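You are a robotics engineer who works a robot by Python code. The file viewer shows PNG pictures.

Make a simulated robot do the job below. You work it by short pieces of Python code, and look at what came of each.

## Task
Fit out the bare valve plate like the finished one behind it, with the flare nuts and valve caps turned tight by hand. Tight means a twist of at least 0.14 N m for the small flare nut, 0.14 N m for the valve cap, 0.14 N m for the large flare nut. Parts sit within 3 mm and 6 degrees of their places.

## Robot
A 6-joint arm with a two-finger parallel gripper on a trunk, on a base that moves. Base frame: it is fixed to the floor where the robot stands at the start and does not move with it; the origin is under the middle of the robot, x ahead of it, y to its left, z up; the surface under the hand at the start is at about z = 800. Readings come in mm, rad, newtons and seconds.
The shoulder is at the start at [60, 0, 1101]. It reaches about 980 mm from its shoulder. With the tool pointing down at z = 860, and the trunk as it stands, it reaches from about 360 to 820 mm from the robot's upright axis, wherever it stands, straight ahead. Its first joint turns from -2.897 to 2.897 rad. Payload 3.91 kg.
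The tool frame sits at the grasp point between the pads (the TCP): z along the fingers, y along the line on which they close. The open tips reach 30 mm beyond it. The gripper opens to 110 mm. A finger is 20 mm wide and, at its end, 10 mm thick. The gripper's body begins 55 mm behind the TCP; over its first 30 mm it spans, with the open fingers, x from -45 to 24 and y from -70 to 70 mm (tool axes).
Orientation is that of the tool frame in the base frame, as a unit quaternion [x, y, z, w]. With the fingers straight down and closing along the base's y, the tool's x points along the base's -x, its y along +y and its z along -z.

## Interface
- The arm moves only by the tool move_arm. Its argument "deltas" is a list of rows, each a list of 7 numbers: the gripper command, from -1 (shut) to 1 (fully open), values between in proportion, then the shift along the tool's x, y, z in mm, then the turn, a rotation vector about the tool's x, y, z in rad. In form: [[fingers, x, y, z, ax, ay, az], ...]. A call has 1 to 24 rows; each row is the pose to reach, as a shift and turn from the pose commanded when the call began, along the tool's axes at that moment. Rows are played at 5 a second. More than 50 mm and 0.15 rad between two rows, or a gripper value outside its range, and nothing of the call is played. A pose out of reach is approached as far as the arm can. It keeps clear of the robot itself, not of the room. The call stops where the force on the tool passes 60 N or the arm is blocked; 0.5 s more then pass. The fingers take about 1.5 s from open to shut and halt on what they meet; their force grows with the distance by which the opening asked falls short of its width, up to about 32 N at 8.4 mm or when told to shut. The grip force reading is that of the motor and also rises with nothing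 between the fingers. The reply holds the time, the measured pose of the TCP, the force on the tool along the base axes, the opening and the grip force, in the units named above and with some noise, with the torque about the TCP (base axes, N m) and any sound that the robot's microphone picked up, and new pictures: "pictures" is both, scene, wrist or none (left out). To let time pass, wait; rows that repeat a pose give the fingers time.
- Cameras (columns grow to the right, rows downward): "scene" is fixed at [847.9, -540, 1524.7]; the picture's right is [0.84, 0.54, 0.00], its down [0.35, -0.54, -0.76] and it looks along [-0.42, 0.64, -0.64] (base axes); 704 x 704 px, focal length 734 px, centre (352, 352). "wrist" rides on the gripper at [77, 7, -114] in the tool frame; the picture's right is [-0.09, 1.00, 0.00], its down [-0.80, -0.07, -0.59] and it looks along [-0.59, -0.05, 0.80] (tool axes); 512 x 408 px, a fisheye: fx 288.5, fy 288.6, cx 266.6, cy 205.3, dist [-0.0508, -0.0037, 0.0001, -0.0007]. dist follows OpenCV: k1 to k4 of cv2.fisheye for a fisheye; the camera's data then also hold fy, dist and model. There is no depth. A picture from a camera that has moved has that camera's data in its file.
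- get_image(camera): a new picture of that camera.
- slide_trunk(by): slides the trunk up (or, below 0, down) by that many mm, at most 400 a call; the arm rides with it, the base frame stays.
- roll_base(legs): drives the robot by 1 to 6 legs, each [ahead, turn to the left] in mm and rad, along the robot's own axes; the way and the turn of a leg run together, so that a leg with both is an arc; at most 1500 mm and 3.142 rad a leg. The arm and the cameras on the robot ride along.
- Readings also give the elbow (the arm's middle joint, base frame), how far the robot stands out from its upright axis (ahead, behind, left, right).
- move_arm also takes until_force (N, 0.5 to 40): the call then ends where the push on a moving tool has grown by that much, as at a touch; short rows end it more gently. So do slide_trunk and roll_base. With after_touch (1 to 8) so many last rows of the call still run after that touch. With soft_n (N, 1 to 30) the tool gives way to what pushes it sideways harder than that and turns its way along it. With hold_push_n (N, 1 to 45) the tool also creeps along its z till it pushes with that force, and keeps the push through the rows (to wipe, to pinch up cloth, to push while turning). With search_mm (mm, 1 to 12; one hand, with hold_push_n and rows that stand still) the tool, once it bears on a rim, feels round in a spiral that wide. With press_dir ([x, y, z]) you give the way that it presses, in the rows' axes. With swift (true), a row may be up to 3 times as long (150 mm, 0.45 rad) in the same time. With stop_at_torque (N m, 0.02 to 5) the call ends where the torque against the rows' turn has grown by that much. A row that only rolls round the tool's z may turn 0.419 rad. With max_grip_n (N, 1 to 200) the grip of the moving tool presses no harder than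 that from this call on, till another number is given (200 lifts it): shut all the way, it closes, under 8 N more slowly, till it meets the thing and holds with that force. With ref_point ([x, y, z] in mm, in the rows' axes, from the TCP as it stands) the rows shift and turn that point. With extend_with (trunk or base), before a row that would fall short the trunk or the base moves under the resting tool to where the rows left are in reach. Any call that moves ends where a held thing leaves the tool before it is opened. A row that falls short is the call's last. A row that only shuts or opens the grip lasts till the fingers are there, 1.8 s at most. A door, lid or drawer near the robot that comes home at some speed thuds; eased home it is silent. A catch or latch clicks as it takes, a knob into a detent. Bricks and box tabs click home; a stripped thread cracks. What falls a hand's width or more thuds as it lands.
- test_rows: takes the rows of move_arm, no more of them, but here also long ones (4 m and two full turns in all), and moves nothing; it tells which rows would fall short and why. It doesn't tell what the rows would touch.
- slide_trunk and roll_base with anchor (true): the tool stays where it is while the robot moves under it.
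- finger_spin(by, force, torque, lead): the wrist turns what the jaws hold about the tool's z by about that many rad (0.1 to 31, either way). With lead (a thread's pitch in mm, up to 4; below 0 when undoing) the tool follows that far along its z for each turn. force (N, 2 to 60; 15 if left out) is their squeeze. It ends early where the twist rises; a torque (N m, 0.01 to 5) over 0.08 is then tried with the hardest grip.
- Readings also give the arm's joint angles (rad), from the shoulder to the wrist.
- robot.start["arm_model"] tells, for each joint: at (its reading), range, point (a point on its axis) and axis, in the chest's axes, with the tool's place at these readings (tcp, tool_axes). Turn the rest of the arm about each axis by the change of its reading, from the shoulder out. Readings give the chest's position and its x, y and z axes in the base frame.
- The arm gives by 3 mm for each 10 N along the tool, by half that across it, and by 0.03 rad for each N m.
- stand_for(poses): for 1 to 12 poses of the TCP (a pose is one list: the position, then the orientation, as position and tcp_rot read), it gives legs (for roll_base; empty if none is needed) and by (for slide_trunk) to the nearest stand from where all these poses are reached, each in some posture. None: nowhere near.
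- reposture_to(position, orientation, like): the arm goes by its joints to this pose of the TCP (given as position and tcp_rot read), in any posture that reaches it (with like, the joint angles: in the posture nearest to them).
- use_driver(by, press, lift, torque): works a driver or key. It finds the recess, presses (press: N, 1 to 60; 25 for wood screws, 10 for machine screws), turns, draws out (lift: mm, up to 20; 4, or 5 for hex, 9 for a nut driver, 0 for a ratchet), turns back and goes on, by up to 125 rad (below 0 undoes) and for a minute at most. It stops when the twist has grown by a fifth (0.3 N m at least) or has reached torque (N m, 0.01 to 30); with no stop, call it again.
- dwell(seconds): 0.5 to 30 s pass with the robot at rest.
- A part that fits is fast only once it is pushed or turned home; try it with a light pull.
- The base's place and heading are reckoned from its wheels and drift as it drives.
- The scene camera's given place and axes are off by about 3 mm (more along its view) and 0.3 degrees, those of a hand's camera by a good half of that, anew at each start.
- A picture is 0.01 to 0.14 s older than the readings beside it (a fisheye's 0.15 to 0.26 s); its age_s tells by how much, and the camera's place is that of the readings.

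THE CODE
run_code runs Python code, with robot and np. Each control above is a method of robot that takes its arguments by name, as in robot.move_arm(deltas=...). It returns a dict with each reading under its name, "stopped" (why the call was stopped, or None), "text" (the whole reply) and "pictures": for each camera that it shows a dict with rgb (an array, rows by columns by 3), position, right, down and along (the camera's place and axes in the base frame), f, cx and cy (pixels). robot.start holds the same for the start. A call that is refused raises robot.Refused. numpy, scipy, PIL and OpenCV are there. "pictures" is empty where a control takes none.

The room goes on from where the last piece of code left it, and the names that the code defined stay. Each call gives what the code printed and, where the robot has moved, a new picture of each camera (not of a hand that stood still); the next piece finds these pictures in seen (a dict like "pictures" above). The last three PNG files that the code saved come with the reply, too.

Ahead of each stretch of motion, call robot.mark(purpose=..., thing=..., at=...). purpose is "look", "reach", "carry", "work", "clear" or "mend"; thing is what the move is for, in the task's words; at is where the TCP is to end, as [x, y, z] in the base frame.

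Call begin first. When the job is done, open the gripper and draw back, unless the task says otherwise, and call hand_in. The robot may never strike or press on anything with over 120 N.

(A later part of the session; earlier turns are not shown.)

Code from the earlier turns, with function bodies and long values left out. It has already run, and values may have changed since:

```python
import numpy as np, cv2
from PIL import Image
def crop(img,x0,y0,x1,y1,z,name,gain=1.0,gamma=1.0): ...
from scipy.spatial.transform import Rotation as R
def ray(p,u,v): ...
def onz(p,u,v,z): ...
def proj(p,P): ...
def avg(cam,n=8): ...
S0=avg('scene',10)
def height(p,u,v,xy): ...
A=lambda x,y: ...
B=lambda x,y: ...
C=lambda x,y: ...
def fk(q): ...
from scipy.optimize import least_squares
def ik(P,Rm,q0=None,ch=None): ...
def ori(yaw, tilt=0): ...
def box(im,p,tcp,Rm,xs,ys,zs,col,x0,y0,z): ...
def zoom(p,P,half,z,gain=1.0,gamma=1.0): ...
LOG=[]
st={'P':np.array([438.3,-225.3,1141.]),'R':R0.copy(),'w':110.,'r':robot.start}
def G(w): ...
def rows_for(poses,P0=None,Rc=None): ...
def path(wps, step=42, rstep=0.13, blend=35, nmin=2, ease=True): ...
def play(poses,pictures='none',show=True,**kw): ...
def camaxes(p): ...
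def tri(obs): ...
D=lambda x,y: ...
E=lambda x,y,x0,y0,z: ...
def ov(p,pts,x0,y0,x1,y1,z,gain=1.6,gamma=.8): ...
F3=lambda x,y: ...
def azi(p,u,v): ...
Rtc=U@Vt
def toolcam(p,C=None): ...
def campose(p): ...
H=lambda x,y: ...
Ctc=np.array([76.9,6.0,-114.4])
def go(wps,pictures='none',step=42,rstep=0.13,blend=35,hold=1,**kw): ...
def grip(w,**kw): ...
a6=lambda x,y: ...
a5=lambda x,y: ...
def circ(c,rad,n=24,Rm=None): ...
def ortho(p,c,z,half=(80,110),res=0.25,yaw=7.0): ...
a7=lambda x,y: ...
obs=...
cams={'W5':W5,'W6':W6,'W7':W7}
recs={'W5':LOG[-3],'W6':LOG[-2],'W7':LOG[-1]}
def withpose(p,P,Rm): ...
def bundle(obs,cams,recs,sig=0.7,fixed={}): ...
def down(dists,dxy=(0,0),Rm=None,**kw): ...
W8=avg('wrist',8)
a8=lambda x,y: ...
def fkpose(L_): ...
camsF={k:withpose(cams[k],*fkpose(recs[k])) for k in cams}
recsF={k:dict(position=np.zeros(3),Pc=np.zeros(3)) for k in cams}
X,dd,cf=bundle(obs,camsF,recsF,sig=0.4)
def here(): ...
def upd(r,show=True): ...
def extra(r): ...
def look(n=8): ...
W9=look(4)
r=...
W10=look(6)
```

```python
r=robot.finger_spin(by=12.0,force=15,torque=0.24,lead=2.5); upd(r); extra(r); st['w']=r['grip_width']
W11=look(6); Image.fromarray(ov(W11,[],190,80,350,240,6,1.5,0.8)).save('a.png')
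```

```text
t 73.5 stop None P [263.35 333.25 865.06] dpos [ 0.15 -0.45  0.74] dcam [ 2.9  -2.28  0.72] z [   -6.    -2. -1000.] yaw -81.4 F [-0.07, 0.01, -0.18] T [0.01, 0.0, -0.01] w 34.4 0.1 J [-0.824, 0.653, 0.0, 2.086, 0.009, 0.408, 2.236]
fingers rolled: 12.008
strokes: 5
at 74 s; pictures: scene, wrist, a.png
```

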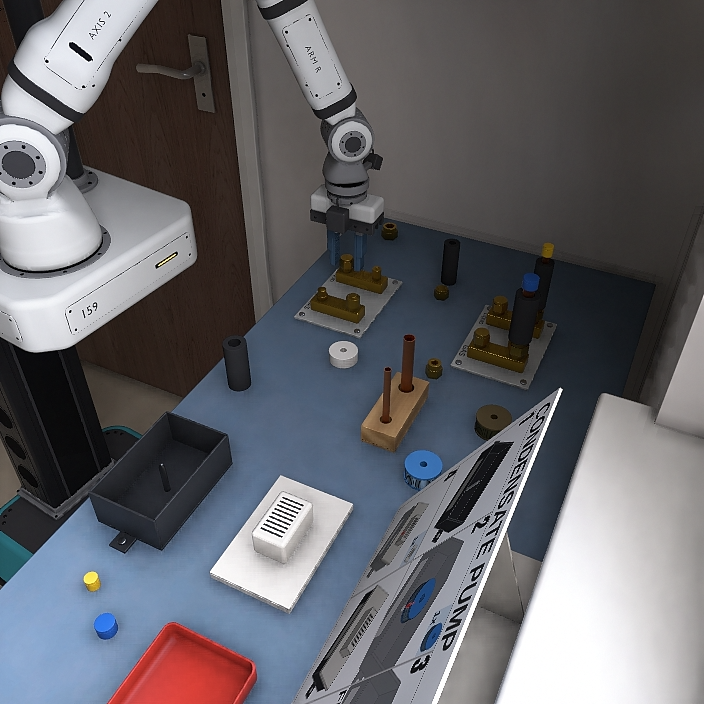

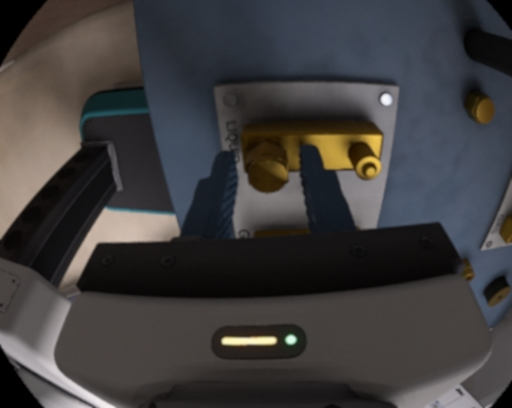

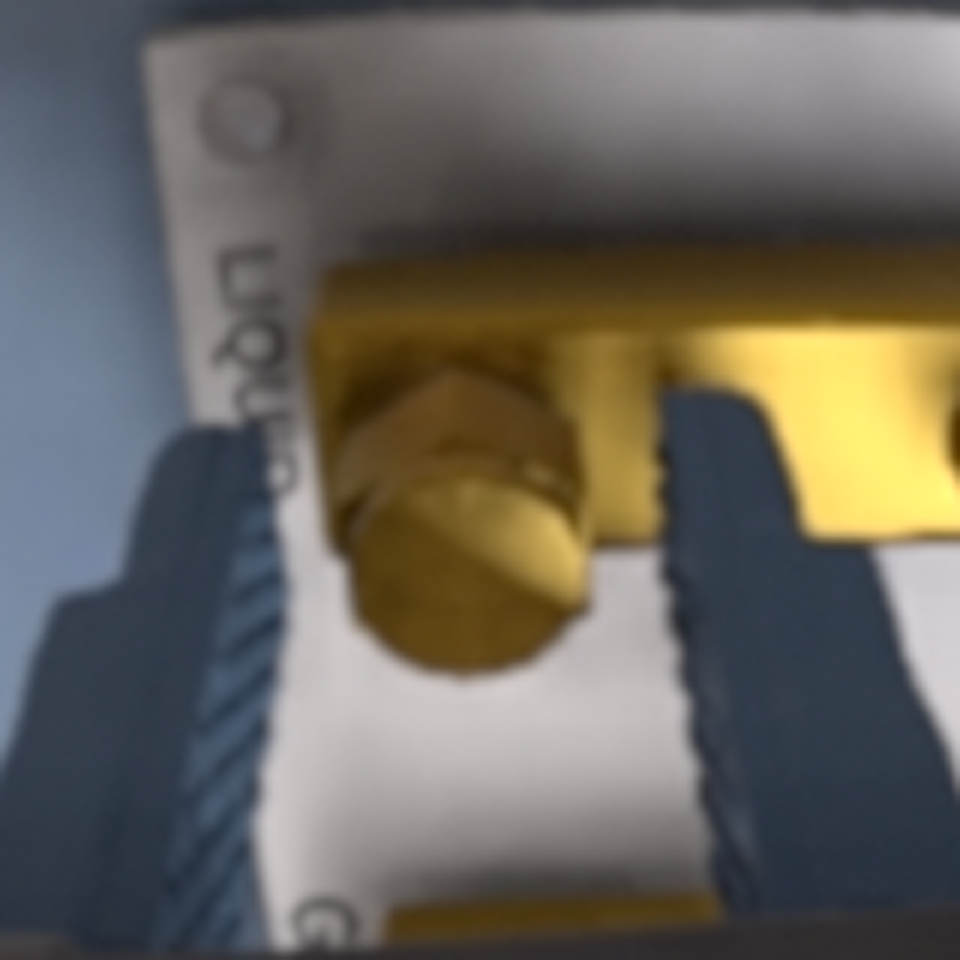

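```python
import datetime; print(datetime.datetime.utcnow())
r=robot.finger_spin(by=8.0,force=15,torque=0.24,lead=2.0); upd(r); extra(r); st['w']=r['grip_width']
W12=look(6); Image.fromarray(ov(W12,[],190,80,350,240,6,1.5,0.8)).save('a.png'); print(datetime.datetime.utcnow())
```

```text
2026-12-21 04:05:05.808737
t 104.8 stop the twist at the wrist rose to the torque asked for P [263.93 333.32 864.61] dpos [-0.03  0.18  0.99] dcam [ 0.13 -2.41 -0.17] z [   -1.    -4. -1000.] yaw 63.6 F [-0.05, -0.23, 0.18] T [0.03, 0.03, 0.0] w 33.4 0.1 J [-0.826, 0.654, 0.0, 2.086, -0.005, 0.405, -0.279]
fingers rolled: 4.416
strokes: 4
stopped: the twist at the wrist rose to the torque asked for
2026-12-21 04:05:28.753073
at 105 s; pictures: scene, wrist, a.png
```

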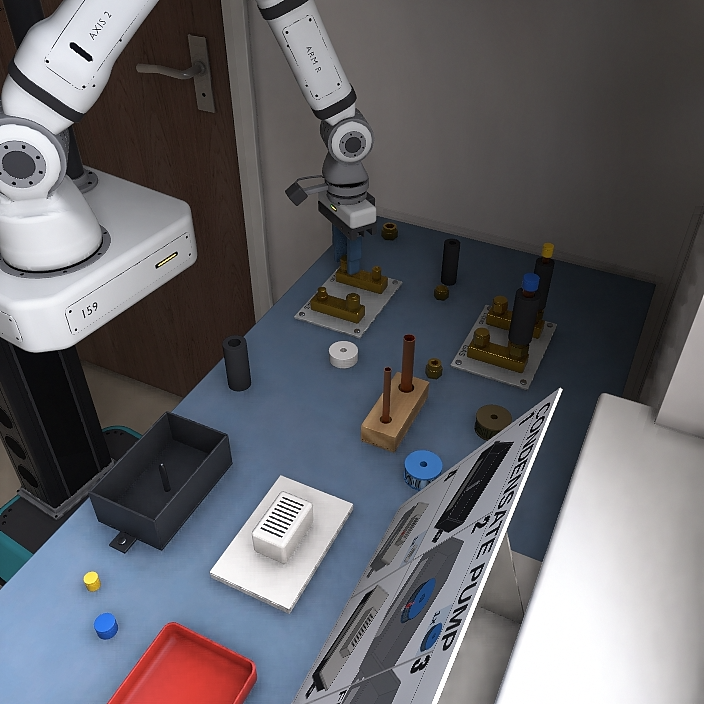

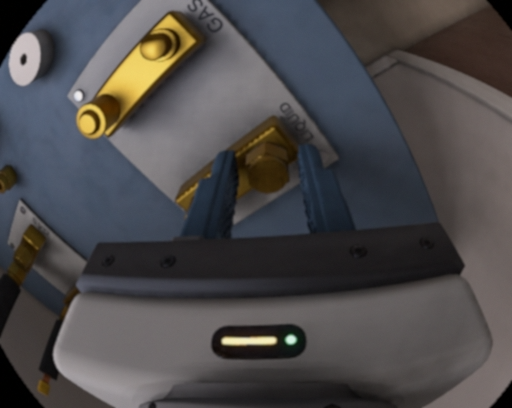

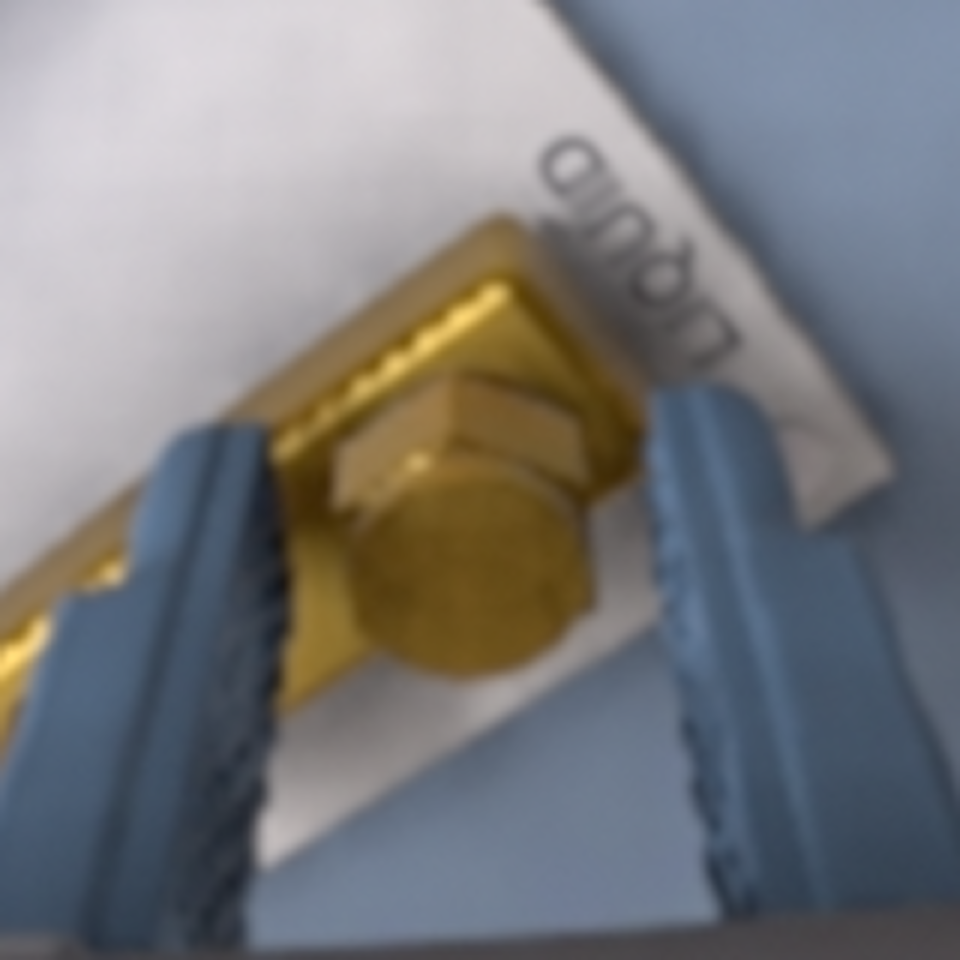

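```python
Image.fromarray(ov(W10,[],180,0,480,240,4,1.4,0.8)).save('a.png')
Image.fromarray(ov(W11,[],200,10,512,240,4,1.4,0.8)).save('b.png')
Image.fromarray(ov(W12,[],0,0,350,230,3,1.3,0.8)).save('c.png')
```

```text
at 105 s; pictures: a.png, b.png, c.png
```

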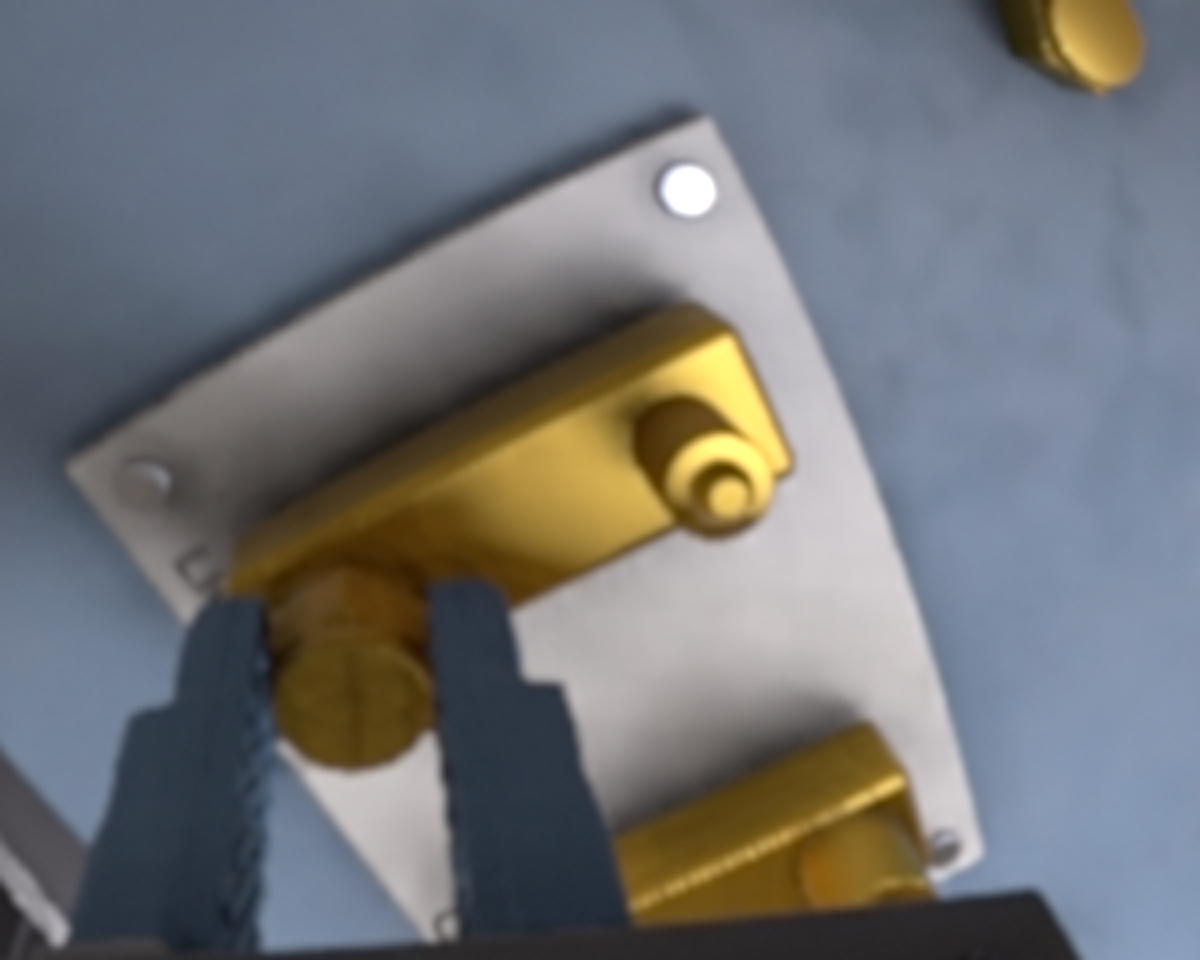

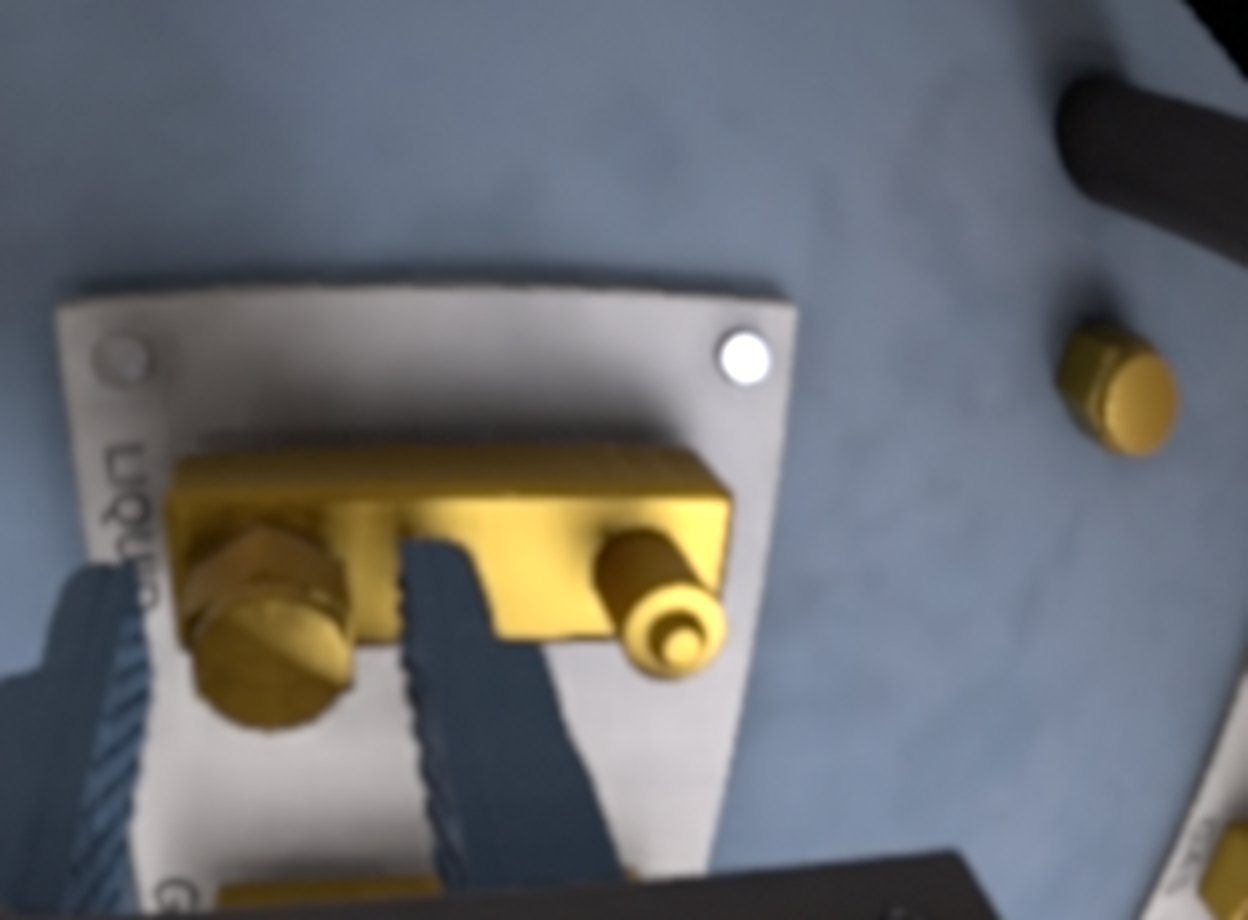

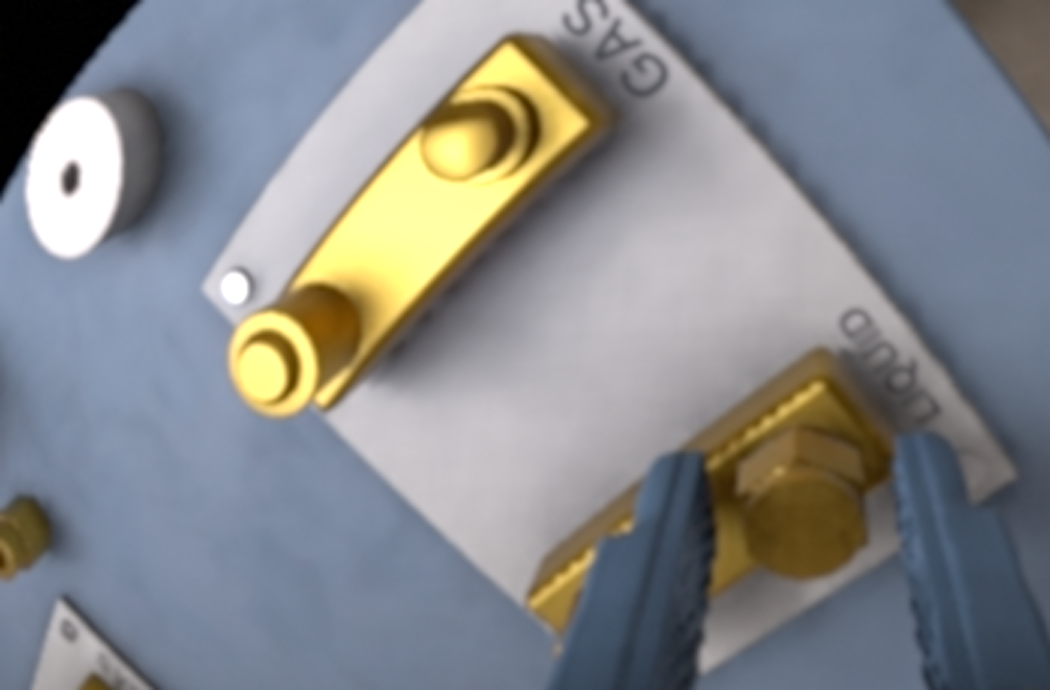

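```python
b10=lambda x,y:E(x,y,180,0,4); b11=lambda x,y:E(x,y,200,10,4); b12=lambda x,y:E(x,y,0,0,3)
obs['W5'].update(c3=a5(725,114),s3=a5(675,100),capA=a5(826,346))
obs['W10']=dict(c4=b10(66,465),s4=b10(143,481),c3=b10(709,116),s3=b10(688,190),ln=b10(728,496),c2=b10(983,859),s2=b10(945,848),capA=b10(1096,35))
obs['W11']=dict(c4=b11(56,303),s4=b11(122,357),c3=b11(799,304),s3=b11(745,357),ln=b11(682,646),capA=b11(1142,405),lcap=b11(272,661))
obs['W12']=dict(c4=b12(1018,474),c2=b12(201,290),s2=b12(235,287),gn=b12(262,367),gs=b12(451,147),wh=b12(71,178),lcap=b12(805,526))
obs['W7']['s2']=a7(284,858); obs['W8']['s2']=a8(324,659)
for k,p,L_ in (('W10',W10,LOG[-3]),('W11',W11,LOG[-2]),('W12',W12,LOG[-1])): cams[k]=p; recs[k]=L_
Ctc0=Ctc.copy(); Rtc0=Rtc.copy()
def bundle2(obs,sig=0.4,rs=2.0):
    names=sorted({f for k in obs for f in obs[k]}); ks=list(obs)
    base={k:fkpose(recs[k]) for k in ks}
    def cam(k,d,m):
        P,Rm=base[k]; P=P+d[:3]; Rm=R.from_rotvec(d[3:]/1000).as_matrix()@Rm
        q=dict(cams[k]); q['position']=P+Rm@(Ctc0+m[:3]); q['right'],q['down'],q['along']=(Rm@R.from_rotvec(m[3:6]/1000).as_matrix()@Rtc0).T
        q['f']=288.5*(1+m[6]/1000); q['fy']=288.6*(1+m[6]/1000); return q
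    X0=[]
    for f in names:
        o=[(cam(k,np.zeros(6),np.zeros(7)),*obs[k][f]) for k in ks if f in obs[k]]
        X0.append(tri(o)[0] if len(o)>1 else onz(*o[0],838))
    n=3*len(names)
    def unpack(x): return dict(zip(names,x[:n].reshape(-1,3))),dict(zip(ks,x[n:-7].reshape(-1,6))),x[-7:]
    def f(x,show=False):
        X,d,m=unpack(x); r=[]
        for k in ks:
            q=cam(k,d[k],m); e=proj(q,[X[a] for a in obs[k]])-np.array(list(obs[k].values())); r+=list(e.ravel()/0.35)
            if show: print(k,d[k],dict(zip(obs[k],np.round(e,1).tolist())))
            r+=list(d[k][:3]/(sig*(3 if k=='W5' else 1)))+list(d[k][3:]/rs)
        for a,b in (('gs','ls'),('gn','ln'),('s1','s4'),('s1','s2'),('s1','s3'),('c1','c2'),('c1','c4'),('c1','c3')): r.append((X[a][2]-X[b][2])/(0.15 if a!='gn' else 1.0))
        r+=list(((X['ls']-X['gs'])-(X['ln']-X['gn']))[:2]/0.1); r.append((X['ls']-X['gs'])[:2]@(X['gn']-X['gs'])[:2]/90/0.1); r+=list((X['ls']-X['lcap'])[:2]/0.1)
        r+=list(m[:3]/1.5)+list(m[3:6]/3)+[m[6]/3]
        return np.array(r)
    s=least_squares(f,np.r_[np.ravel(X0),np.zeros(6*len(ks)+7)],loss='soft_l1'); f(s.x,True); X,d,m=unpack(s.x); print('rms',np.sqrt(np.mean(s.fun**2)),'mount',m)
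    return X,d,m
X,dd,m=bundle2(obs)
for k in X: print(k,X[k])
```

```text
W5 [-0.63 -1.72 -0.02 -0.97 -0.31 -0.11] {'gn': [0.5, -0.3], 'ln': [0.0, -0.1], 'gs': [-0.2, 0.5], 's1': [0.3, -0.0], 'c1': [0.7, 0.1], 'c2': [-0.2, -0.2], 'wh': [-0.2, 0.1], 's2': [-0.6, 0.6], 'c3': [-0.1, -0.2], 's3': [0.4, -0.1], 'capA': [-0.3, 0.0]}
W6 [-0.19 -0.19  0.07  0.85  1.87 -5.4 ] {'gn': [-0.2, 0.4], 'ln': [0.0, -0.2], 'gs': [-0.5, 0.7], 's1': [0.2, 0.1], 'c1': [0.3, -0.2], 'c2': [0.0, -0.4], 'wh': [-0.3, -0.3], 'c4': [0.0, 0.0], 's4': [0.4, -0.5], 'ls': [-0.2, 0.3]}
W7 [ 0.04 -0.29  2.66 -0.71  0.18  0.81] {'gn': [0.2, 0.1], 'ln': [0.0, 0.4], 'gs': [-0.1, -0.3], 's1': [-0.4, 0.1], 'c1': [-0.7, -0.1], 'wh': [0.1, -0.9], 'c4': [0.1, 0.2], 's4': [-0.1, -0.3], 's2': [1.7, 1.4]}
W8 [ 0.17  0.49  0.    0.49 -0.57  2.61] {'s1': [-0.0, -0.2], 'c1': [-0.1, 0.2], 's4': [0.6, -0.1], 'c4': [-0.4, 0.3], 'gs': [-0.2, -0.2], 'wh': [0.1, 0.2], 's2': [1.7, 0.1]}
W10 [-0.06  0.5   0.08  0.95 -0.35 67.27] {'c4': [-0.4, -0.0], 's4': [0.5, 0.1], 'c3': [0.2, -0.3], 's3': [0.1, 0.2], 'ln': [-0.2, 0.2], 'c2': [0.3, -0.9], 's2': [-0.3, 0.4], 'capA': [-0.0, -0.8]}
W11 [ 0.31 -0.31 -0.7  -1.12  0.46 -0.79] {'c4': [-0.3, -0.0], 's4': [0.5, 0.2], 'c3': [-0.2, 0.1], 's3': [-0.0, -0.0], 'ln': [-0.1, -0.2], 'capA': [-0.1, 0.2], 'lcap': [0.3, -0.1]}
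W12 [-0.16  0.15 -0.23 -0.03  0.06 -1.65] {'c4': [-0.1, 0.0], 'c2': [-0.2, -0.1], 's2': [0.1, -0.4], 'gn': [0.3, 0.7], 'gs': [1.4, -1.2], 'wh': [-0.1, 0.3], 'lcap': [-0.6, 0.1]}
rms 2.848296222946238 mount [-0.75  0.38 -0.03  1.26  0.78 -0.93 -0.29]
c1 [247.95 200.43 803.29]
c2 [366.35 214.25 803.32]
c3 [346.63 382.58 803.29]
c4 [227.53 369.47 803.26]
capA [419.55 385.15 815.98]
gn [330.87 249.79 846.54]
gs [275.54 243.45 840.4 ]
lcap [263.72 333.27 848.99]
ln [319.22 339.59 847.69]
ls [263.85 333.28 840.38]
s1 [256.59 211.8  804.55]
s2 [355.71 222.24 804.53]
s3 [338.11 371.76 804.55]
s4 [238.7  360.81 804.57]
wh [370.5  160.15 817.02]
at 105 s; pictures: none, as the robot has not moved
```

```python
Ctc=Ctc0+m[:3]; Rtc=R.from_rotvec(m[3:6]/1000).as_matrix()@Rtc0
def fitted(k):
    P,Rm=fkpose(recs[k]); d=dd[k]; return withpose(cams[k],P+d[:3],R.from_rotvec(d[3:]/1000).as_matrix()@Rm)
CF={k:fitted(k) for k in dd}
for q in ((779,350),(795,314),(838,300),(815,388)):
    d=onz(CF['W5'],*a5(*q),812)-X['capA']; print(d,np.degrees(np.arctan2(d[1],d[0]))%60)
print('sleeveS',tri([(CF['W5'],*a5(1031,309)),(S0,*B(86,52))]),onz(CF['W5'],*a5(1031,309),880),onz(CF['W11'],*b11(1100,135),800))
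def hexa(c,af,ang,zs):
    t=np.radians(ang+60*np.arange(6)); r_=af/np.sqrt(3)
    return np.vstack([np.stack([c[0]+r_*np.cos(t),c[1]+r_*np.sin(t),0*t+z],1) for z in zs])
def ovc(p,c,pts,half,z,gain=1.5,gamma=.8):
    u,v=np.round(proj(p,c)[0]).astype(int); x0=int(np.clip(u-half,0,p['rgb'].shape[1]-2*half)); y0=int(np.clip(v-half,0,p['rgb'].shape[0]-2*half)); print('crop',x0,y0,z)
    return ov(p,pts,x0,y0,x0+2*half,y0+2*half,z,gain,gamma)
c=X['capA']-[0,0,8]
Image.fromarray(np.hstack([ovc(CF[k],c,hexa(c,22,38,(800,813)),24,11) for k in ('W5','W11')])).save('a.png')
```

```text
[ -2.09 -12.58  -3.98] 20.567620785962973
[-10.82  -4.78  -3.98] 23.845402529475933
[-10.97   7.96  -3.98] 24.032149127201848
[12.13 -6.69 -3.98] 31.11327520422542
sleeveS (array([411.63, 433.92, 876.07]), [[1.7, 1.4], [-1.1, 0.4]]) [408.87 431.87 880.  ] [408.2  433.65 800.  ]
crop 271 61 11
crop 455 83 11
at 105 s; pictures: a.png
```

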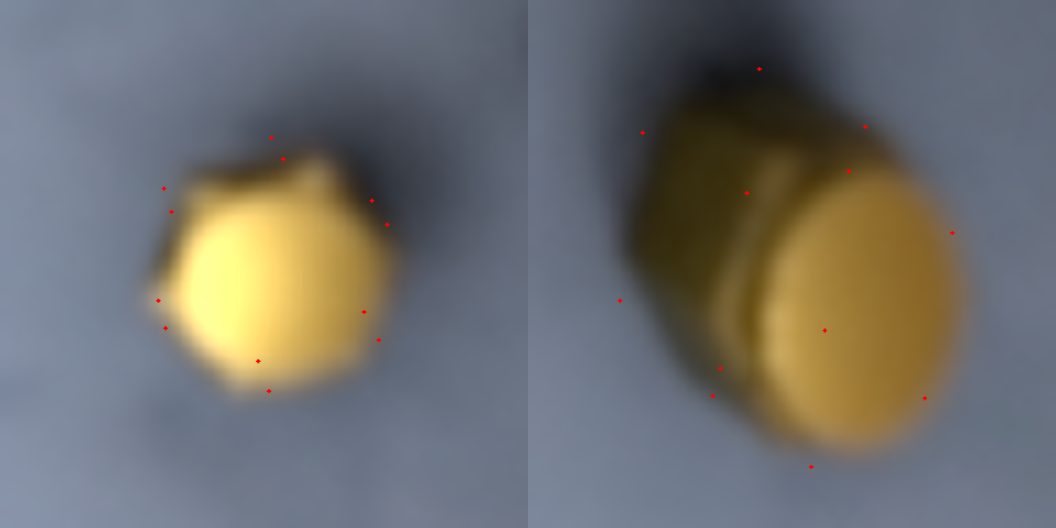

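```python
_go=go
def go(wps,hold=2,**kw): return _go(wps,hold=hold,**kw)
robot.mark(purpose='reach',thing='valve cap',at=[419.6,385.2,832])
P=st['P'].copy()
r=go([([P[0],P[1],905],ori(60),34),([410,380,915],ori(-30),36),([419.6,385.2,890],ori(-38),36),([419.6,385.2,858],ori(-38),36)],blend=22,rstep=0.145)
W13=look(6)
c=X['capA']-[0,0,8]
Image.fromarray(ovc(W13,c,np.vstack([hexa(c,22,22,(800,813)),circ(X['capA'],10.4,12)]),40,12)).save('a.png')
```

```text
t 108.5 stop None P [418.62 385.13 856.44] dpos [ 1.38 -1.33 -0.64] dcam [ 0.06 -0.37  2.31] z [   -3.     0. -1000.] yaw -37.8 F [0.37, 0.03, -0.17] T [0.01, 0.01, -0.01] w 35.9 0.1 J [-0.693, 0.894, 0.0, 1.555, 0.003, 0.695, 1.351]
crop 229 110 12
at 109 s; pictures: scene, wrist, a.png
```

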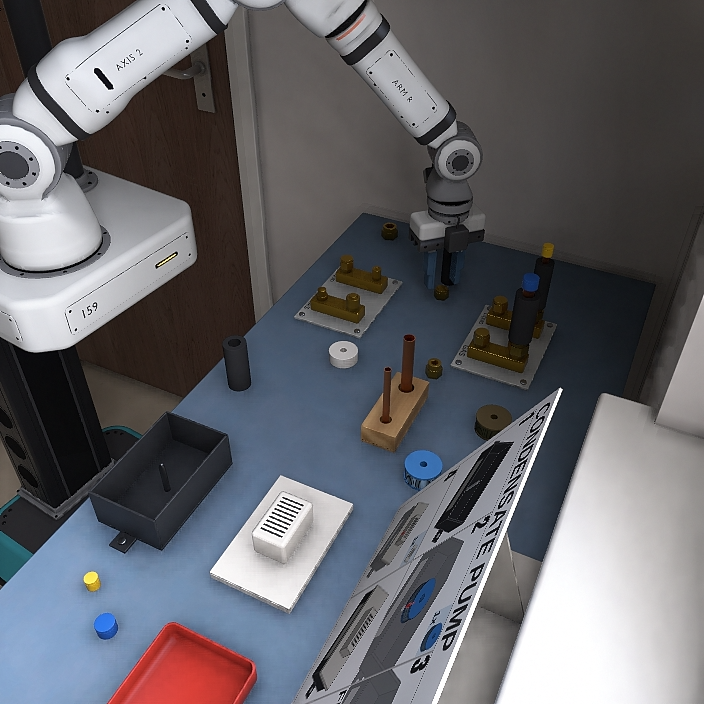

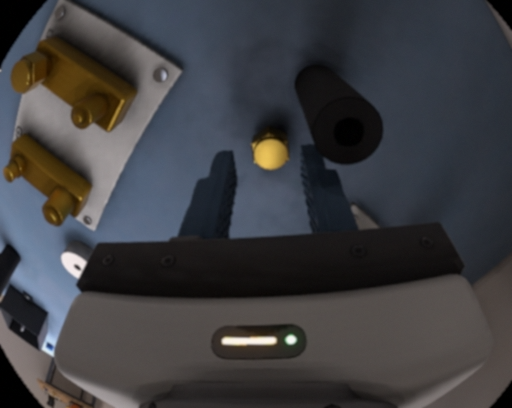

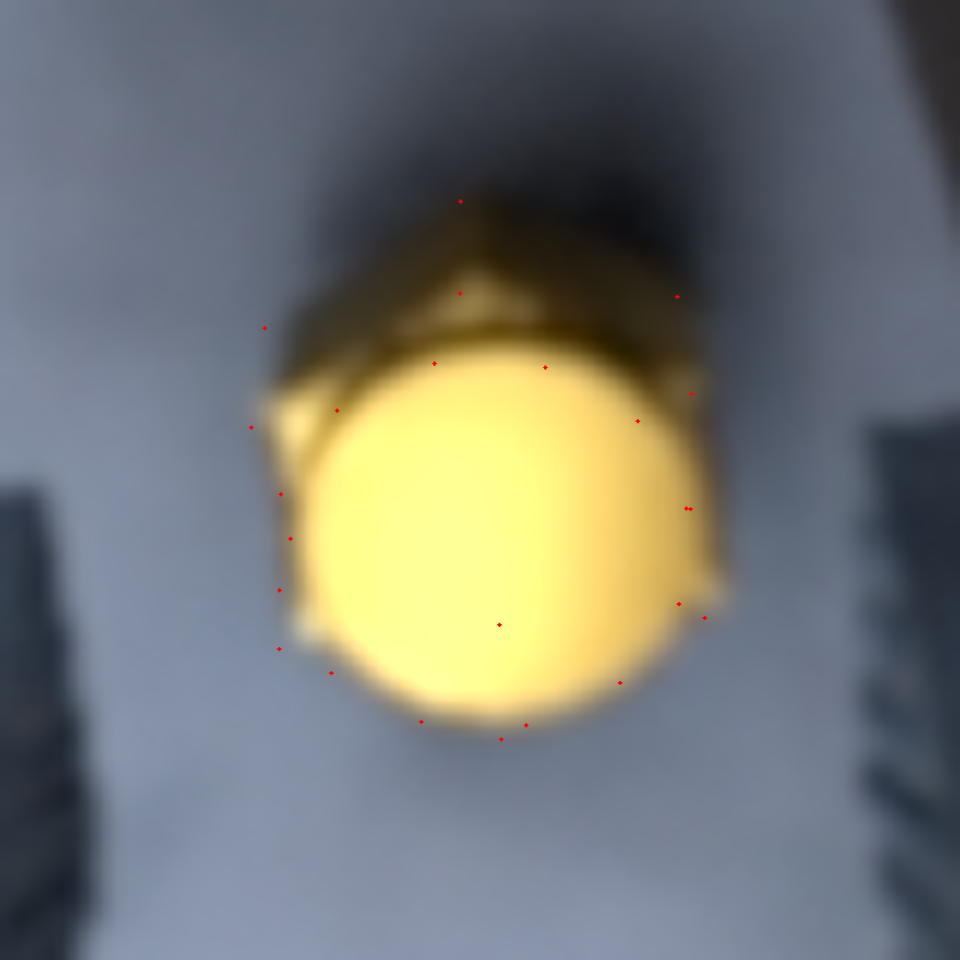

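```python
c=onz(W13,*E(498,531,229,110,12),816.5); print(c)
print('sleeveS top',tri([(CF['W5'],*a5(1031,309)),(W13,348.3,131.5)]))
r=go([([c[0],c[1],845],ori(-38),36),([c[0],c[1],832.3],ori(-38),36)],step=12,blend=5,hold=0)
print(st['R'].T@(c-st['P']))
```

```text
[419.21 386.6  816.5 ]
sleeveS top (array([410.55, 433.18, 873.82]), [[0.1, 0.0], [-0.2, -0.0]])
t 109.8 stop None P [419.42 387.61 833.49] dpos [-0.02 -1.81 -0.09] dcam [ 0.76 -1.43  0.07] z [   -3.     2. -1000.] yaw -37.8 F [-0.3, -0.8, -0.1] T [-0.03, 0.02, -0.08] w 35.9 0.1 J [-0.695, 0.939, 0.0, 1.539, 0.005, 0.665, 1.351]
[-0.51 -0.92 16.99]
at 110 s; pictures: scene, wrist
```

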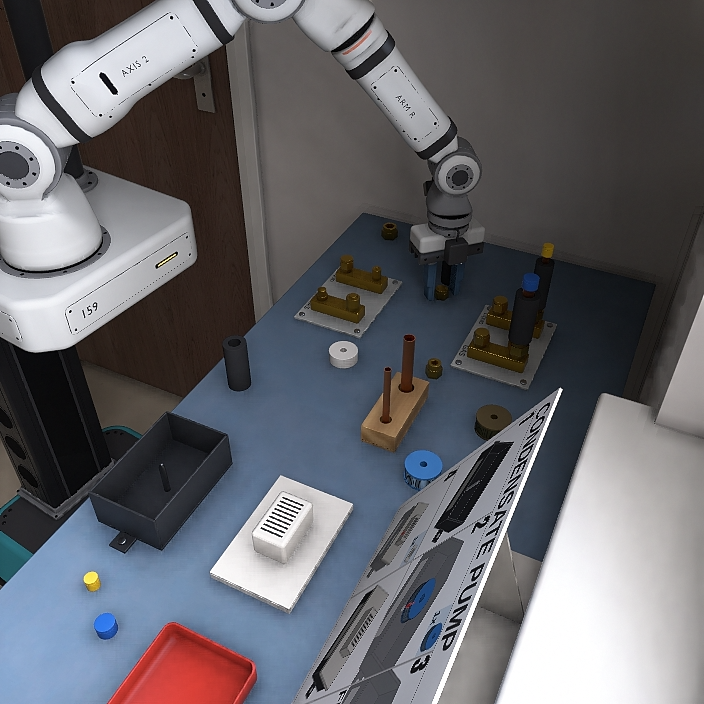

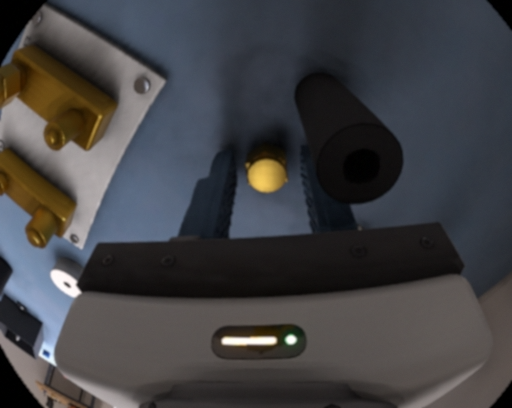

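```python
r=grip(0)
if 19.5<r['grip_width']<23:
    robot.mark(purpose='carry',thing='valve cap',at=[275.5,243.5,870])
    P=st['P'].copy()
    r=go([([P[0],P[1]-3,905],ori(-38),0),([290,255,915],ori(25),0),([275.5,243.5,900],ori(30),0),([275.5,243.5,884],ori(30),0)],blend=22,rstep=0.145)
    W14=look(8)
    pts=np.vstack([circ(X['gs'],6.2,12),[X[k] for k in ('s1','c1','s4','c4','gn','ln','lcap','s2')],circ(st['P']+st['R']@[0,0,17],10.4,12)])
    Image.fromarray(ov(W14,pts,170,60,430,240,4.5 if 0 else 5,1.3,0.8)).save('a.png')
```

```text
t 110.5 stop None P [419.01 386.78 833.07] dpos [ 0.09 -1.28  0.73] dcam [ 0.83 -2.26  1.11] z [    2.    -1. -1000.] yaw -37.9 F [-0.2, -0.15, 0.36] T [0.02, -0.02, -0.01] w 21.2 32.1 J [-0.696, 0.937, 0.0, 1.545, -0.003, 0.658, 1.36]
t 113.4 stop None P [274.98 242.1  884.44] dpos [ 1.22 -1.1   0.06] dcam [ 0.73 -3.12  1.85] z [   -4.    -4. -1000.] yaw 29.7 F [0.21, -0.23, -0.91] T [0.01, -0.02, 0.05] w 21.1 32.3 J [-0.649, 0.541, 0.0, 2.253, -0.002, 0.353, 0.133]
at 113 s; pictures: scene, wrist, a.png
```

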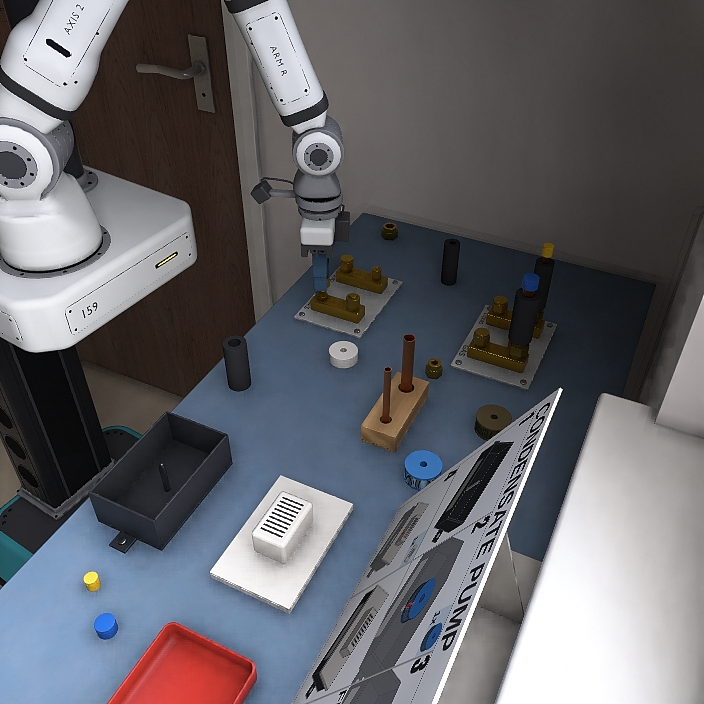

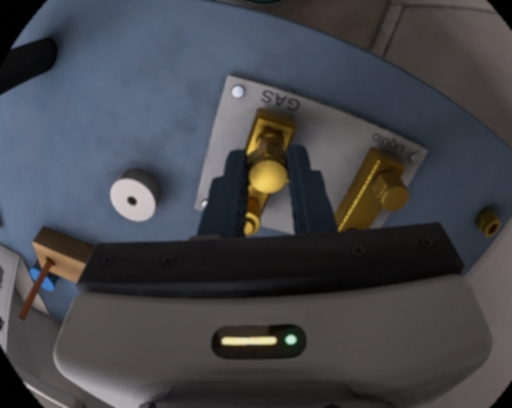

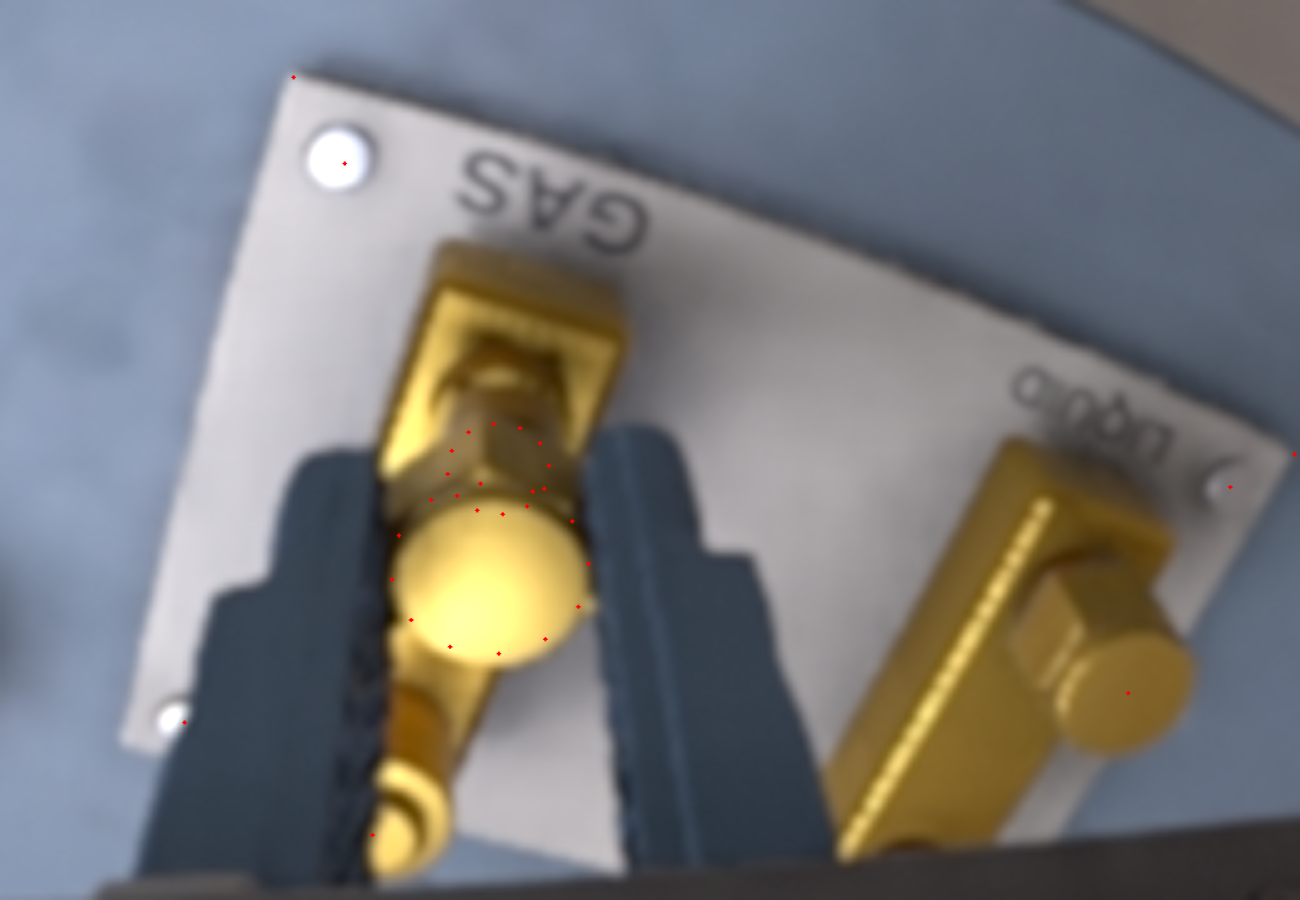

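```python
T=toolcam(W14)
print(onz(T,267.6,176.9,15.6), onz(T,*E(493,581,170,60,5),16.5),onz(T,*E(493,581,170,60,5),15.6))
def pnp(p,ob,rs=2.0,ps=1.0):
    P0,Rm0=campose(p)
    def cam(d): return withpose(p,P0+d[:3],R.from_rotvec(d[3:]/1000).as_matrix()@Rm0)
    f=lambda d:np.r_[((proj(cam(d),[X[k] for k in ob])-np.array(list(ob.values())))/0.35).ravel(),d[:3]/ps,d[3:]/rs]
    s=least_squares(f,np.zeros(6),loss='soft_l1'); print('pnp',s.x,'res',np.round(s.fun[:-6]*.35,1)); return cam(s.x)
e=lambda x,y:E(x,y,170,60,5)
Wf=pnp(W14,dict(c1=e(290,73),s1=e(341,159),c4=e(1299,451),lcap=e(1126,693),c2=e(120,740),s2=e(180,719)))
Pf,Rf=campose(Wf); held=Pf+Rf@onz(T,*E(493,581,170,60,5),16.2); sh=(X['gs']-held)[:2]; print(Pf,held,sh)
```

```text
[-1.08 -0.05 15.6 ] [-0.97  0.28 16.5 ] [-0.44  0.32 15.6 ]
pnp [ 0.34  0.76 -0.44 -0.61 -1.84  1.17] res [-0.1 -0.1 -0.  -0.1 -0.9  0.3  0.1 -0.3  0.3  0.9  0.1  0. ]
[275.31 242.86 884.  ] [275.82 243.44 867.79] [-0.28  0.01]
at 113 s; pictures: none, as the robot has not moved
```

```python
r=down([4,8,10.5]+list(np.arange(12,20,1.0)),(-0.3,0),until_force=4); extra(r)
```

```text
t 114.7 stop stopped in row 4: the force on the tool changed by as much as was asked; the commanded pose now lies on the row's line, as far along as the tool got P [274.52 243.01 876.33] dpos [ 1.08 -1.41  1.47] dcam [ 0.45 -2.48  1.33] z [   -5.    -4. -1000.] yaw 29.6 F [-0.6, -0.6, 1.1] T [0.01, 0.0, 0.02] w 21.1 31.8 J [-0.651, 0.562, 0.0, 2.251, 0.0, 0.335, 0.134]
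stopped in row 4: the force on the tool changed by as much as was asked; the commanded pose now lies on the row's line, as far along as the tool got
at 115 s; pictures: scene, wrist
```

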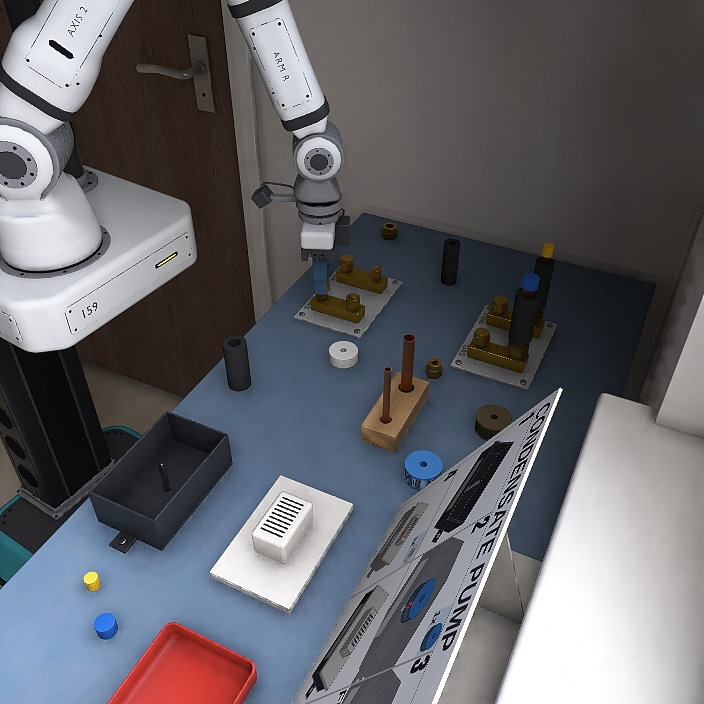

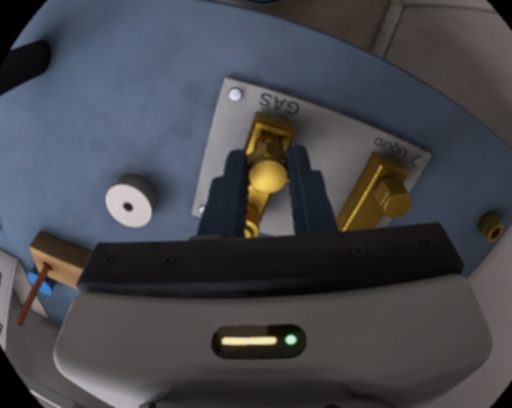

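```python
robot.mark(purpose='work',thing='valve cap',at=[275,243,865])
r=robot.move_arm(deltas=[[-1,0,0,0,0,0,0]]*2,hold_push_n=8,search_mm=2,pictures='none'); upd(r); extra(r)
```

```text
t 121.9 stop stopped in row 2: it sank and bears again, or is held from two sides; the commanded pose is now the measured one P [273.67 242.95 871.78] dpos [ 0.03 -1.25 -0.78] dcam [ 0.39 -3.    0.77] z [   -1.     4. -1000.] yaw 30.0 F [-0.95, -0.71, 6.84] T [-0.03, 0.02, 0.07] w 21.1 31.8 J [-0.651, 0.571, 0.0, 2.257, 0.012, 0.312, 0.117]
the tool went since the first touch: [-1.5, -0.4, -4.8]
stopped in row 2: it sank and bears again, or is held from two sides; the commanded pose is now the measured one
at 122 s; pictures: scene, wrist
```

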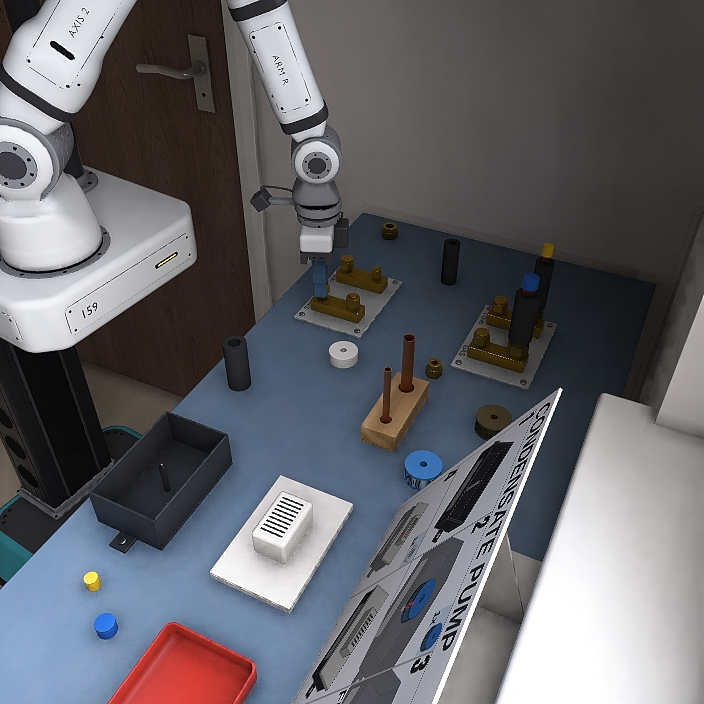

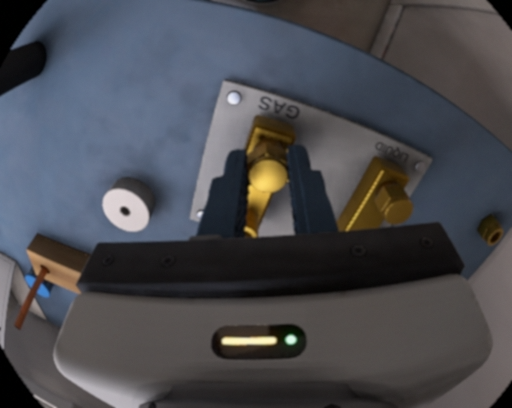

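```python
def roll_rows(a,g,step=0.36,dz=0.0):
    n=int(np.ceil(abs(a)/step))+1; v=np.ones(n); v[0]=0.5; v[-1]=0.5; t=np.cumsum(v)/v.sum()
    return [[g,0,0,dz*x,0,0,a*x] for x in t]
r=robot.move_arm(deltas=roll_rows(np.radians(150),-1,0.3),hold_push_n=5,stop_at_torque=0.15,pictures='none'); upd(r); extra(r)
```

```text
t 124.3 stop None P [274.79 244.42 870.85] dpos [ 1.91 -1.32  0.15] dcam [2.61 0.28 0.28] z [    4.     4. -1000.] yaw -119.8 F [4.1, 2.5, 4.7] T [0.02, -0.2, 0.03] w 21.1 31.7 J [-0.653, 0.574, 0.0, 2.255, 0.003, 0.307, 2.742]
at 124 s; pictures: scene, wrist
```

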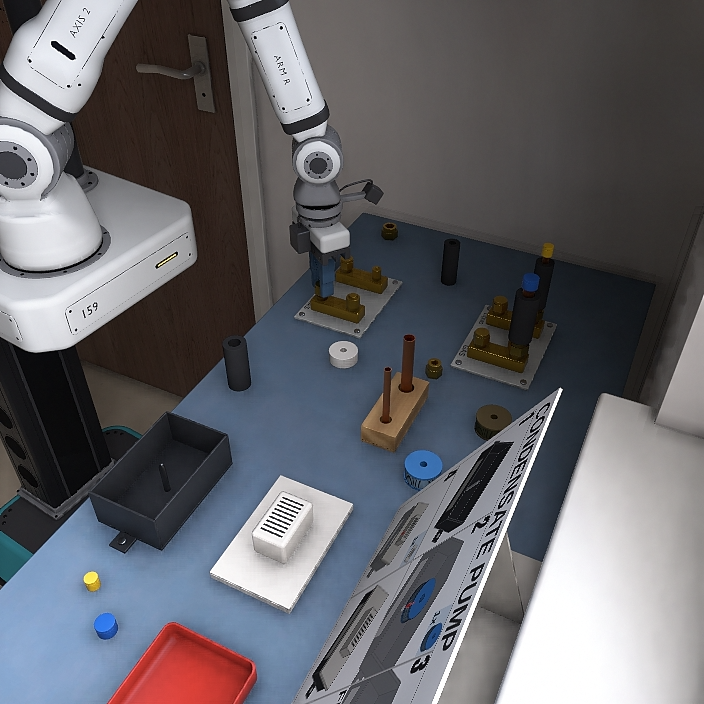

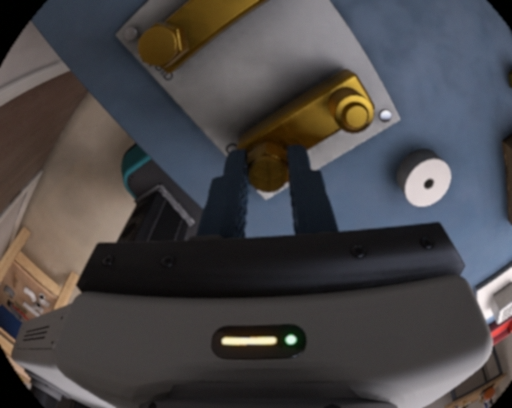

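```python
def backstroke(a,wopen,shift=(0,0,0)):
    s_=(st['R'].T@np.array(shift,float)).tolist(); g=G(wopen)
    rows=[[g,0,0,0,0,0,0]]+([[g]+s_+[0,0,0]] if np.any(shift) else [])+[[g]+s_+r_[4:] for r_ in roll_rows(-a,g,0.41)]
    rows+=[[-1]+rows[-1][1:]]
    r=robot.move_arm(deltas=rows,pictures='none'); st['w']=0; return upd(r)
for i,shf in enumerate([(0.6,0.7,1.5),(0,0,0.8)]):
    r=backstroke(np.radians(300),33,shf)
    if r['stopped'] or not 20<r['grip_width']<22.5: extra(r); break
    r=robot.move_arm(deltas=roll_rows(np.radians(300),-1,0.36),hold_push_n=3,stop_at_torque=0.15,pictures='none'); upd(r); extra(r)
    if r['stopped']: break
```

```text
t 129.3 stop None P [275.13 244.1  869.93] dpos [ 0.87 -1.6   0.37] dcam [ 1.69 -2.61 -0.08] z [   -1.     3. -1000.] yaw -179.8 F [0.2, -3.5, 0.9] T [-0.07, 0.02, 0.01] w 21.1 31.8 J [-0.651, 0.578, 0.0, 2.251, 0.01, 0.312, -2.503]
t 133.1 stop None P [274.65 243.88 868.7 ] dpos [ 1.25 -1.78 -0.7 ] dcam [ 1.39 -2.35 -0.39] z [   -1.    -1. -1000.] yaw -120.0 F [1.6, -3.6, 1.0] T [0.0, 0.02, 0.04] w 21.1 32.3 J [-0.653, 0.581, 0.0, 2.251, 0.0, 0.311, 2.747]

t 137.9 stop None P [275.36 243.98 868.84] dpos [ 0.54 -1.38 -0.44] dcam [ 2.03 -3.02  0.26] z [   -2.     2. -1000.] yaw -179.9 F [1.8, -3.6, 0.8] T [-0.08, -0.03, 0.01] w 21.2 31.8 J [-0.651, 0.581, 0.0, 2.25, 0.007, 0.311, -2.499]
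t 141.6 stop None P [275.22 244.35 867.38] dpos [ 0.58 -0.85  0.12] dcam [ 2.44 -1.53  0.97] z [   -0.     3. -1000.] yaw -120.1 F [-1.6, -0.4, 3.0] T [-0.03, 0.02, 0.01] w 21.1 32.0 J [-0.651, 0.585, 0.0, 2.25, 0.009, 0.305, 2.738]
at 142 s; pictures: scene, wrist
```

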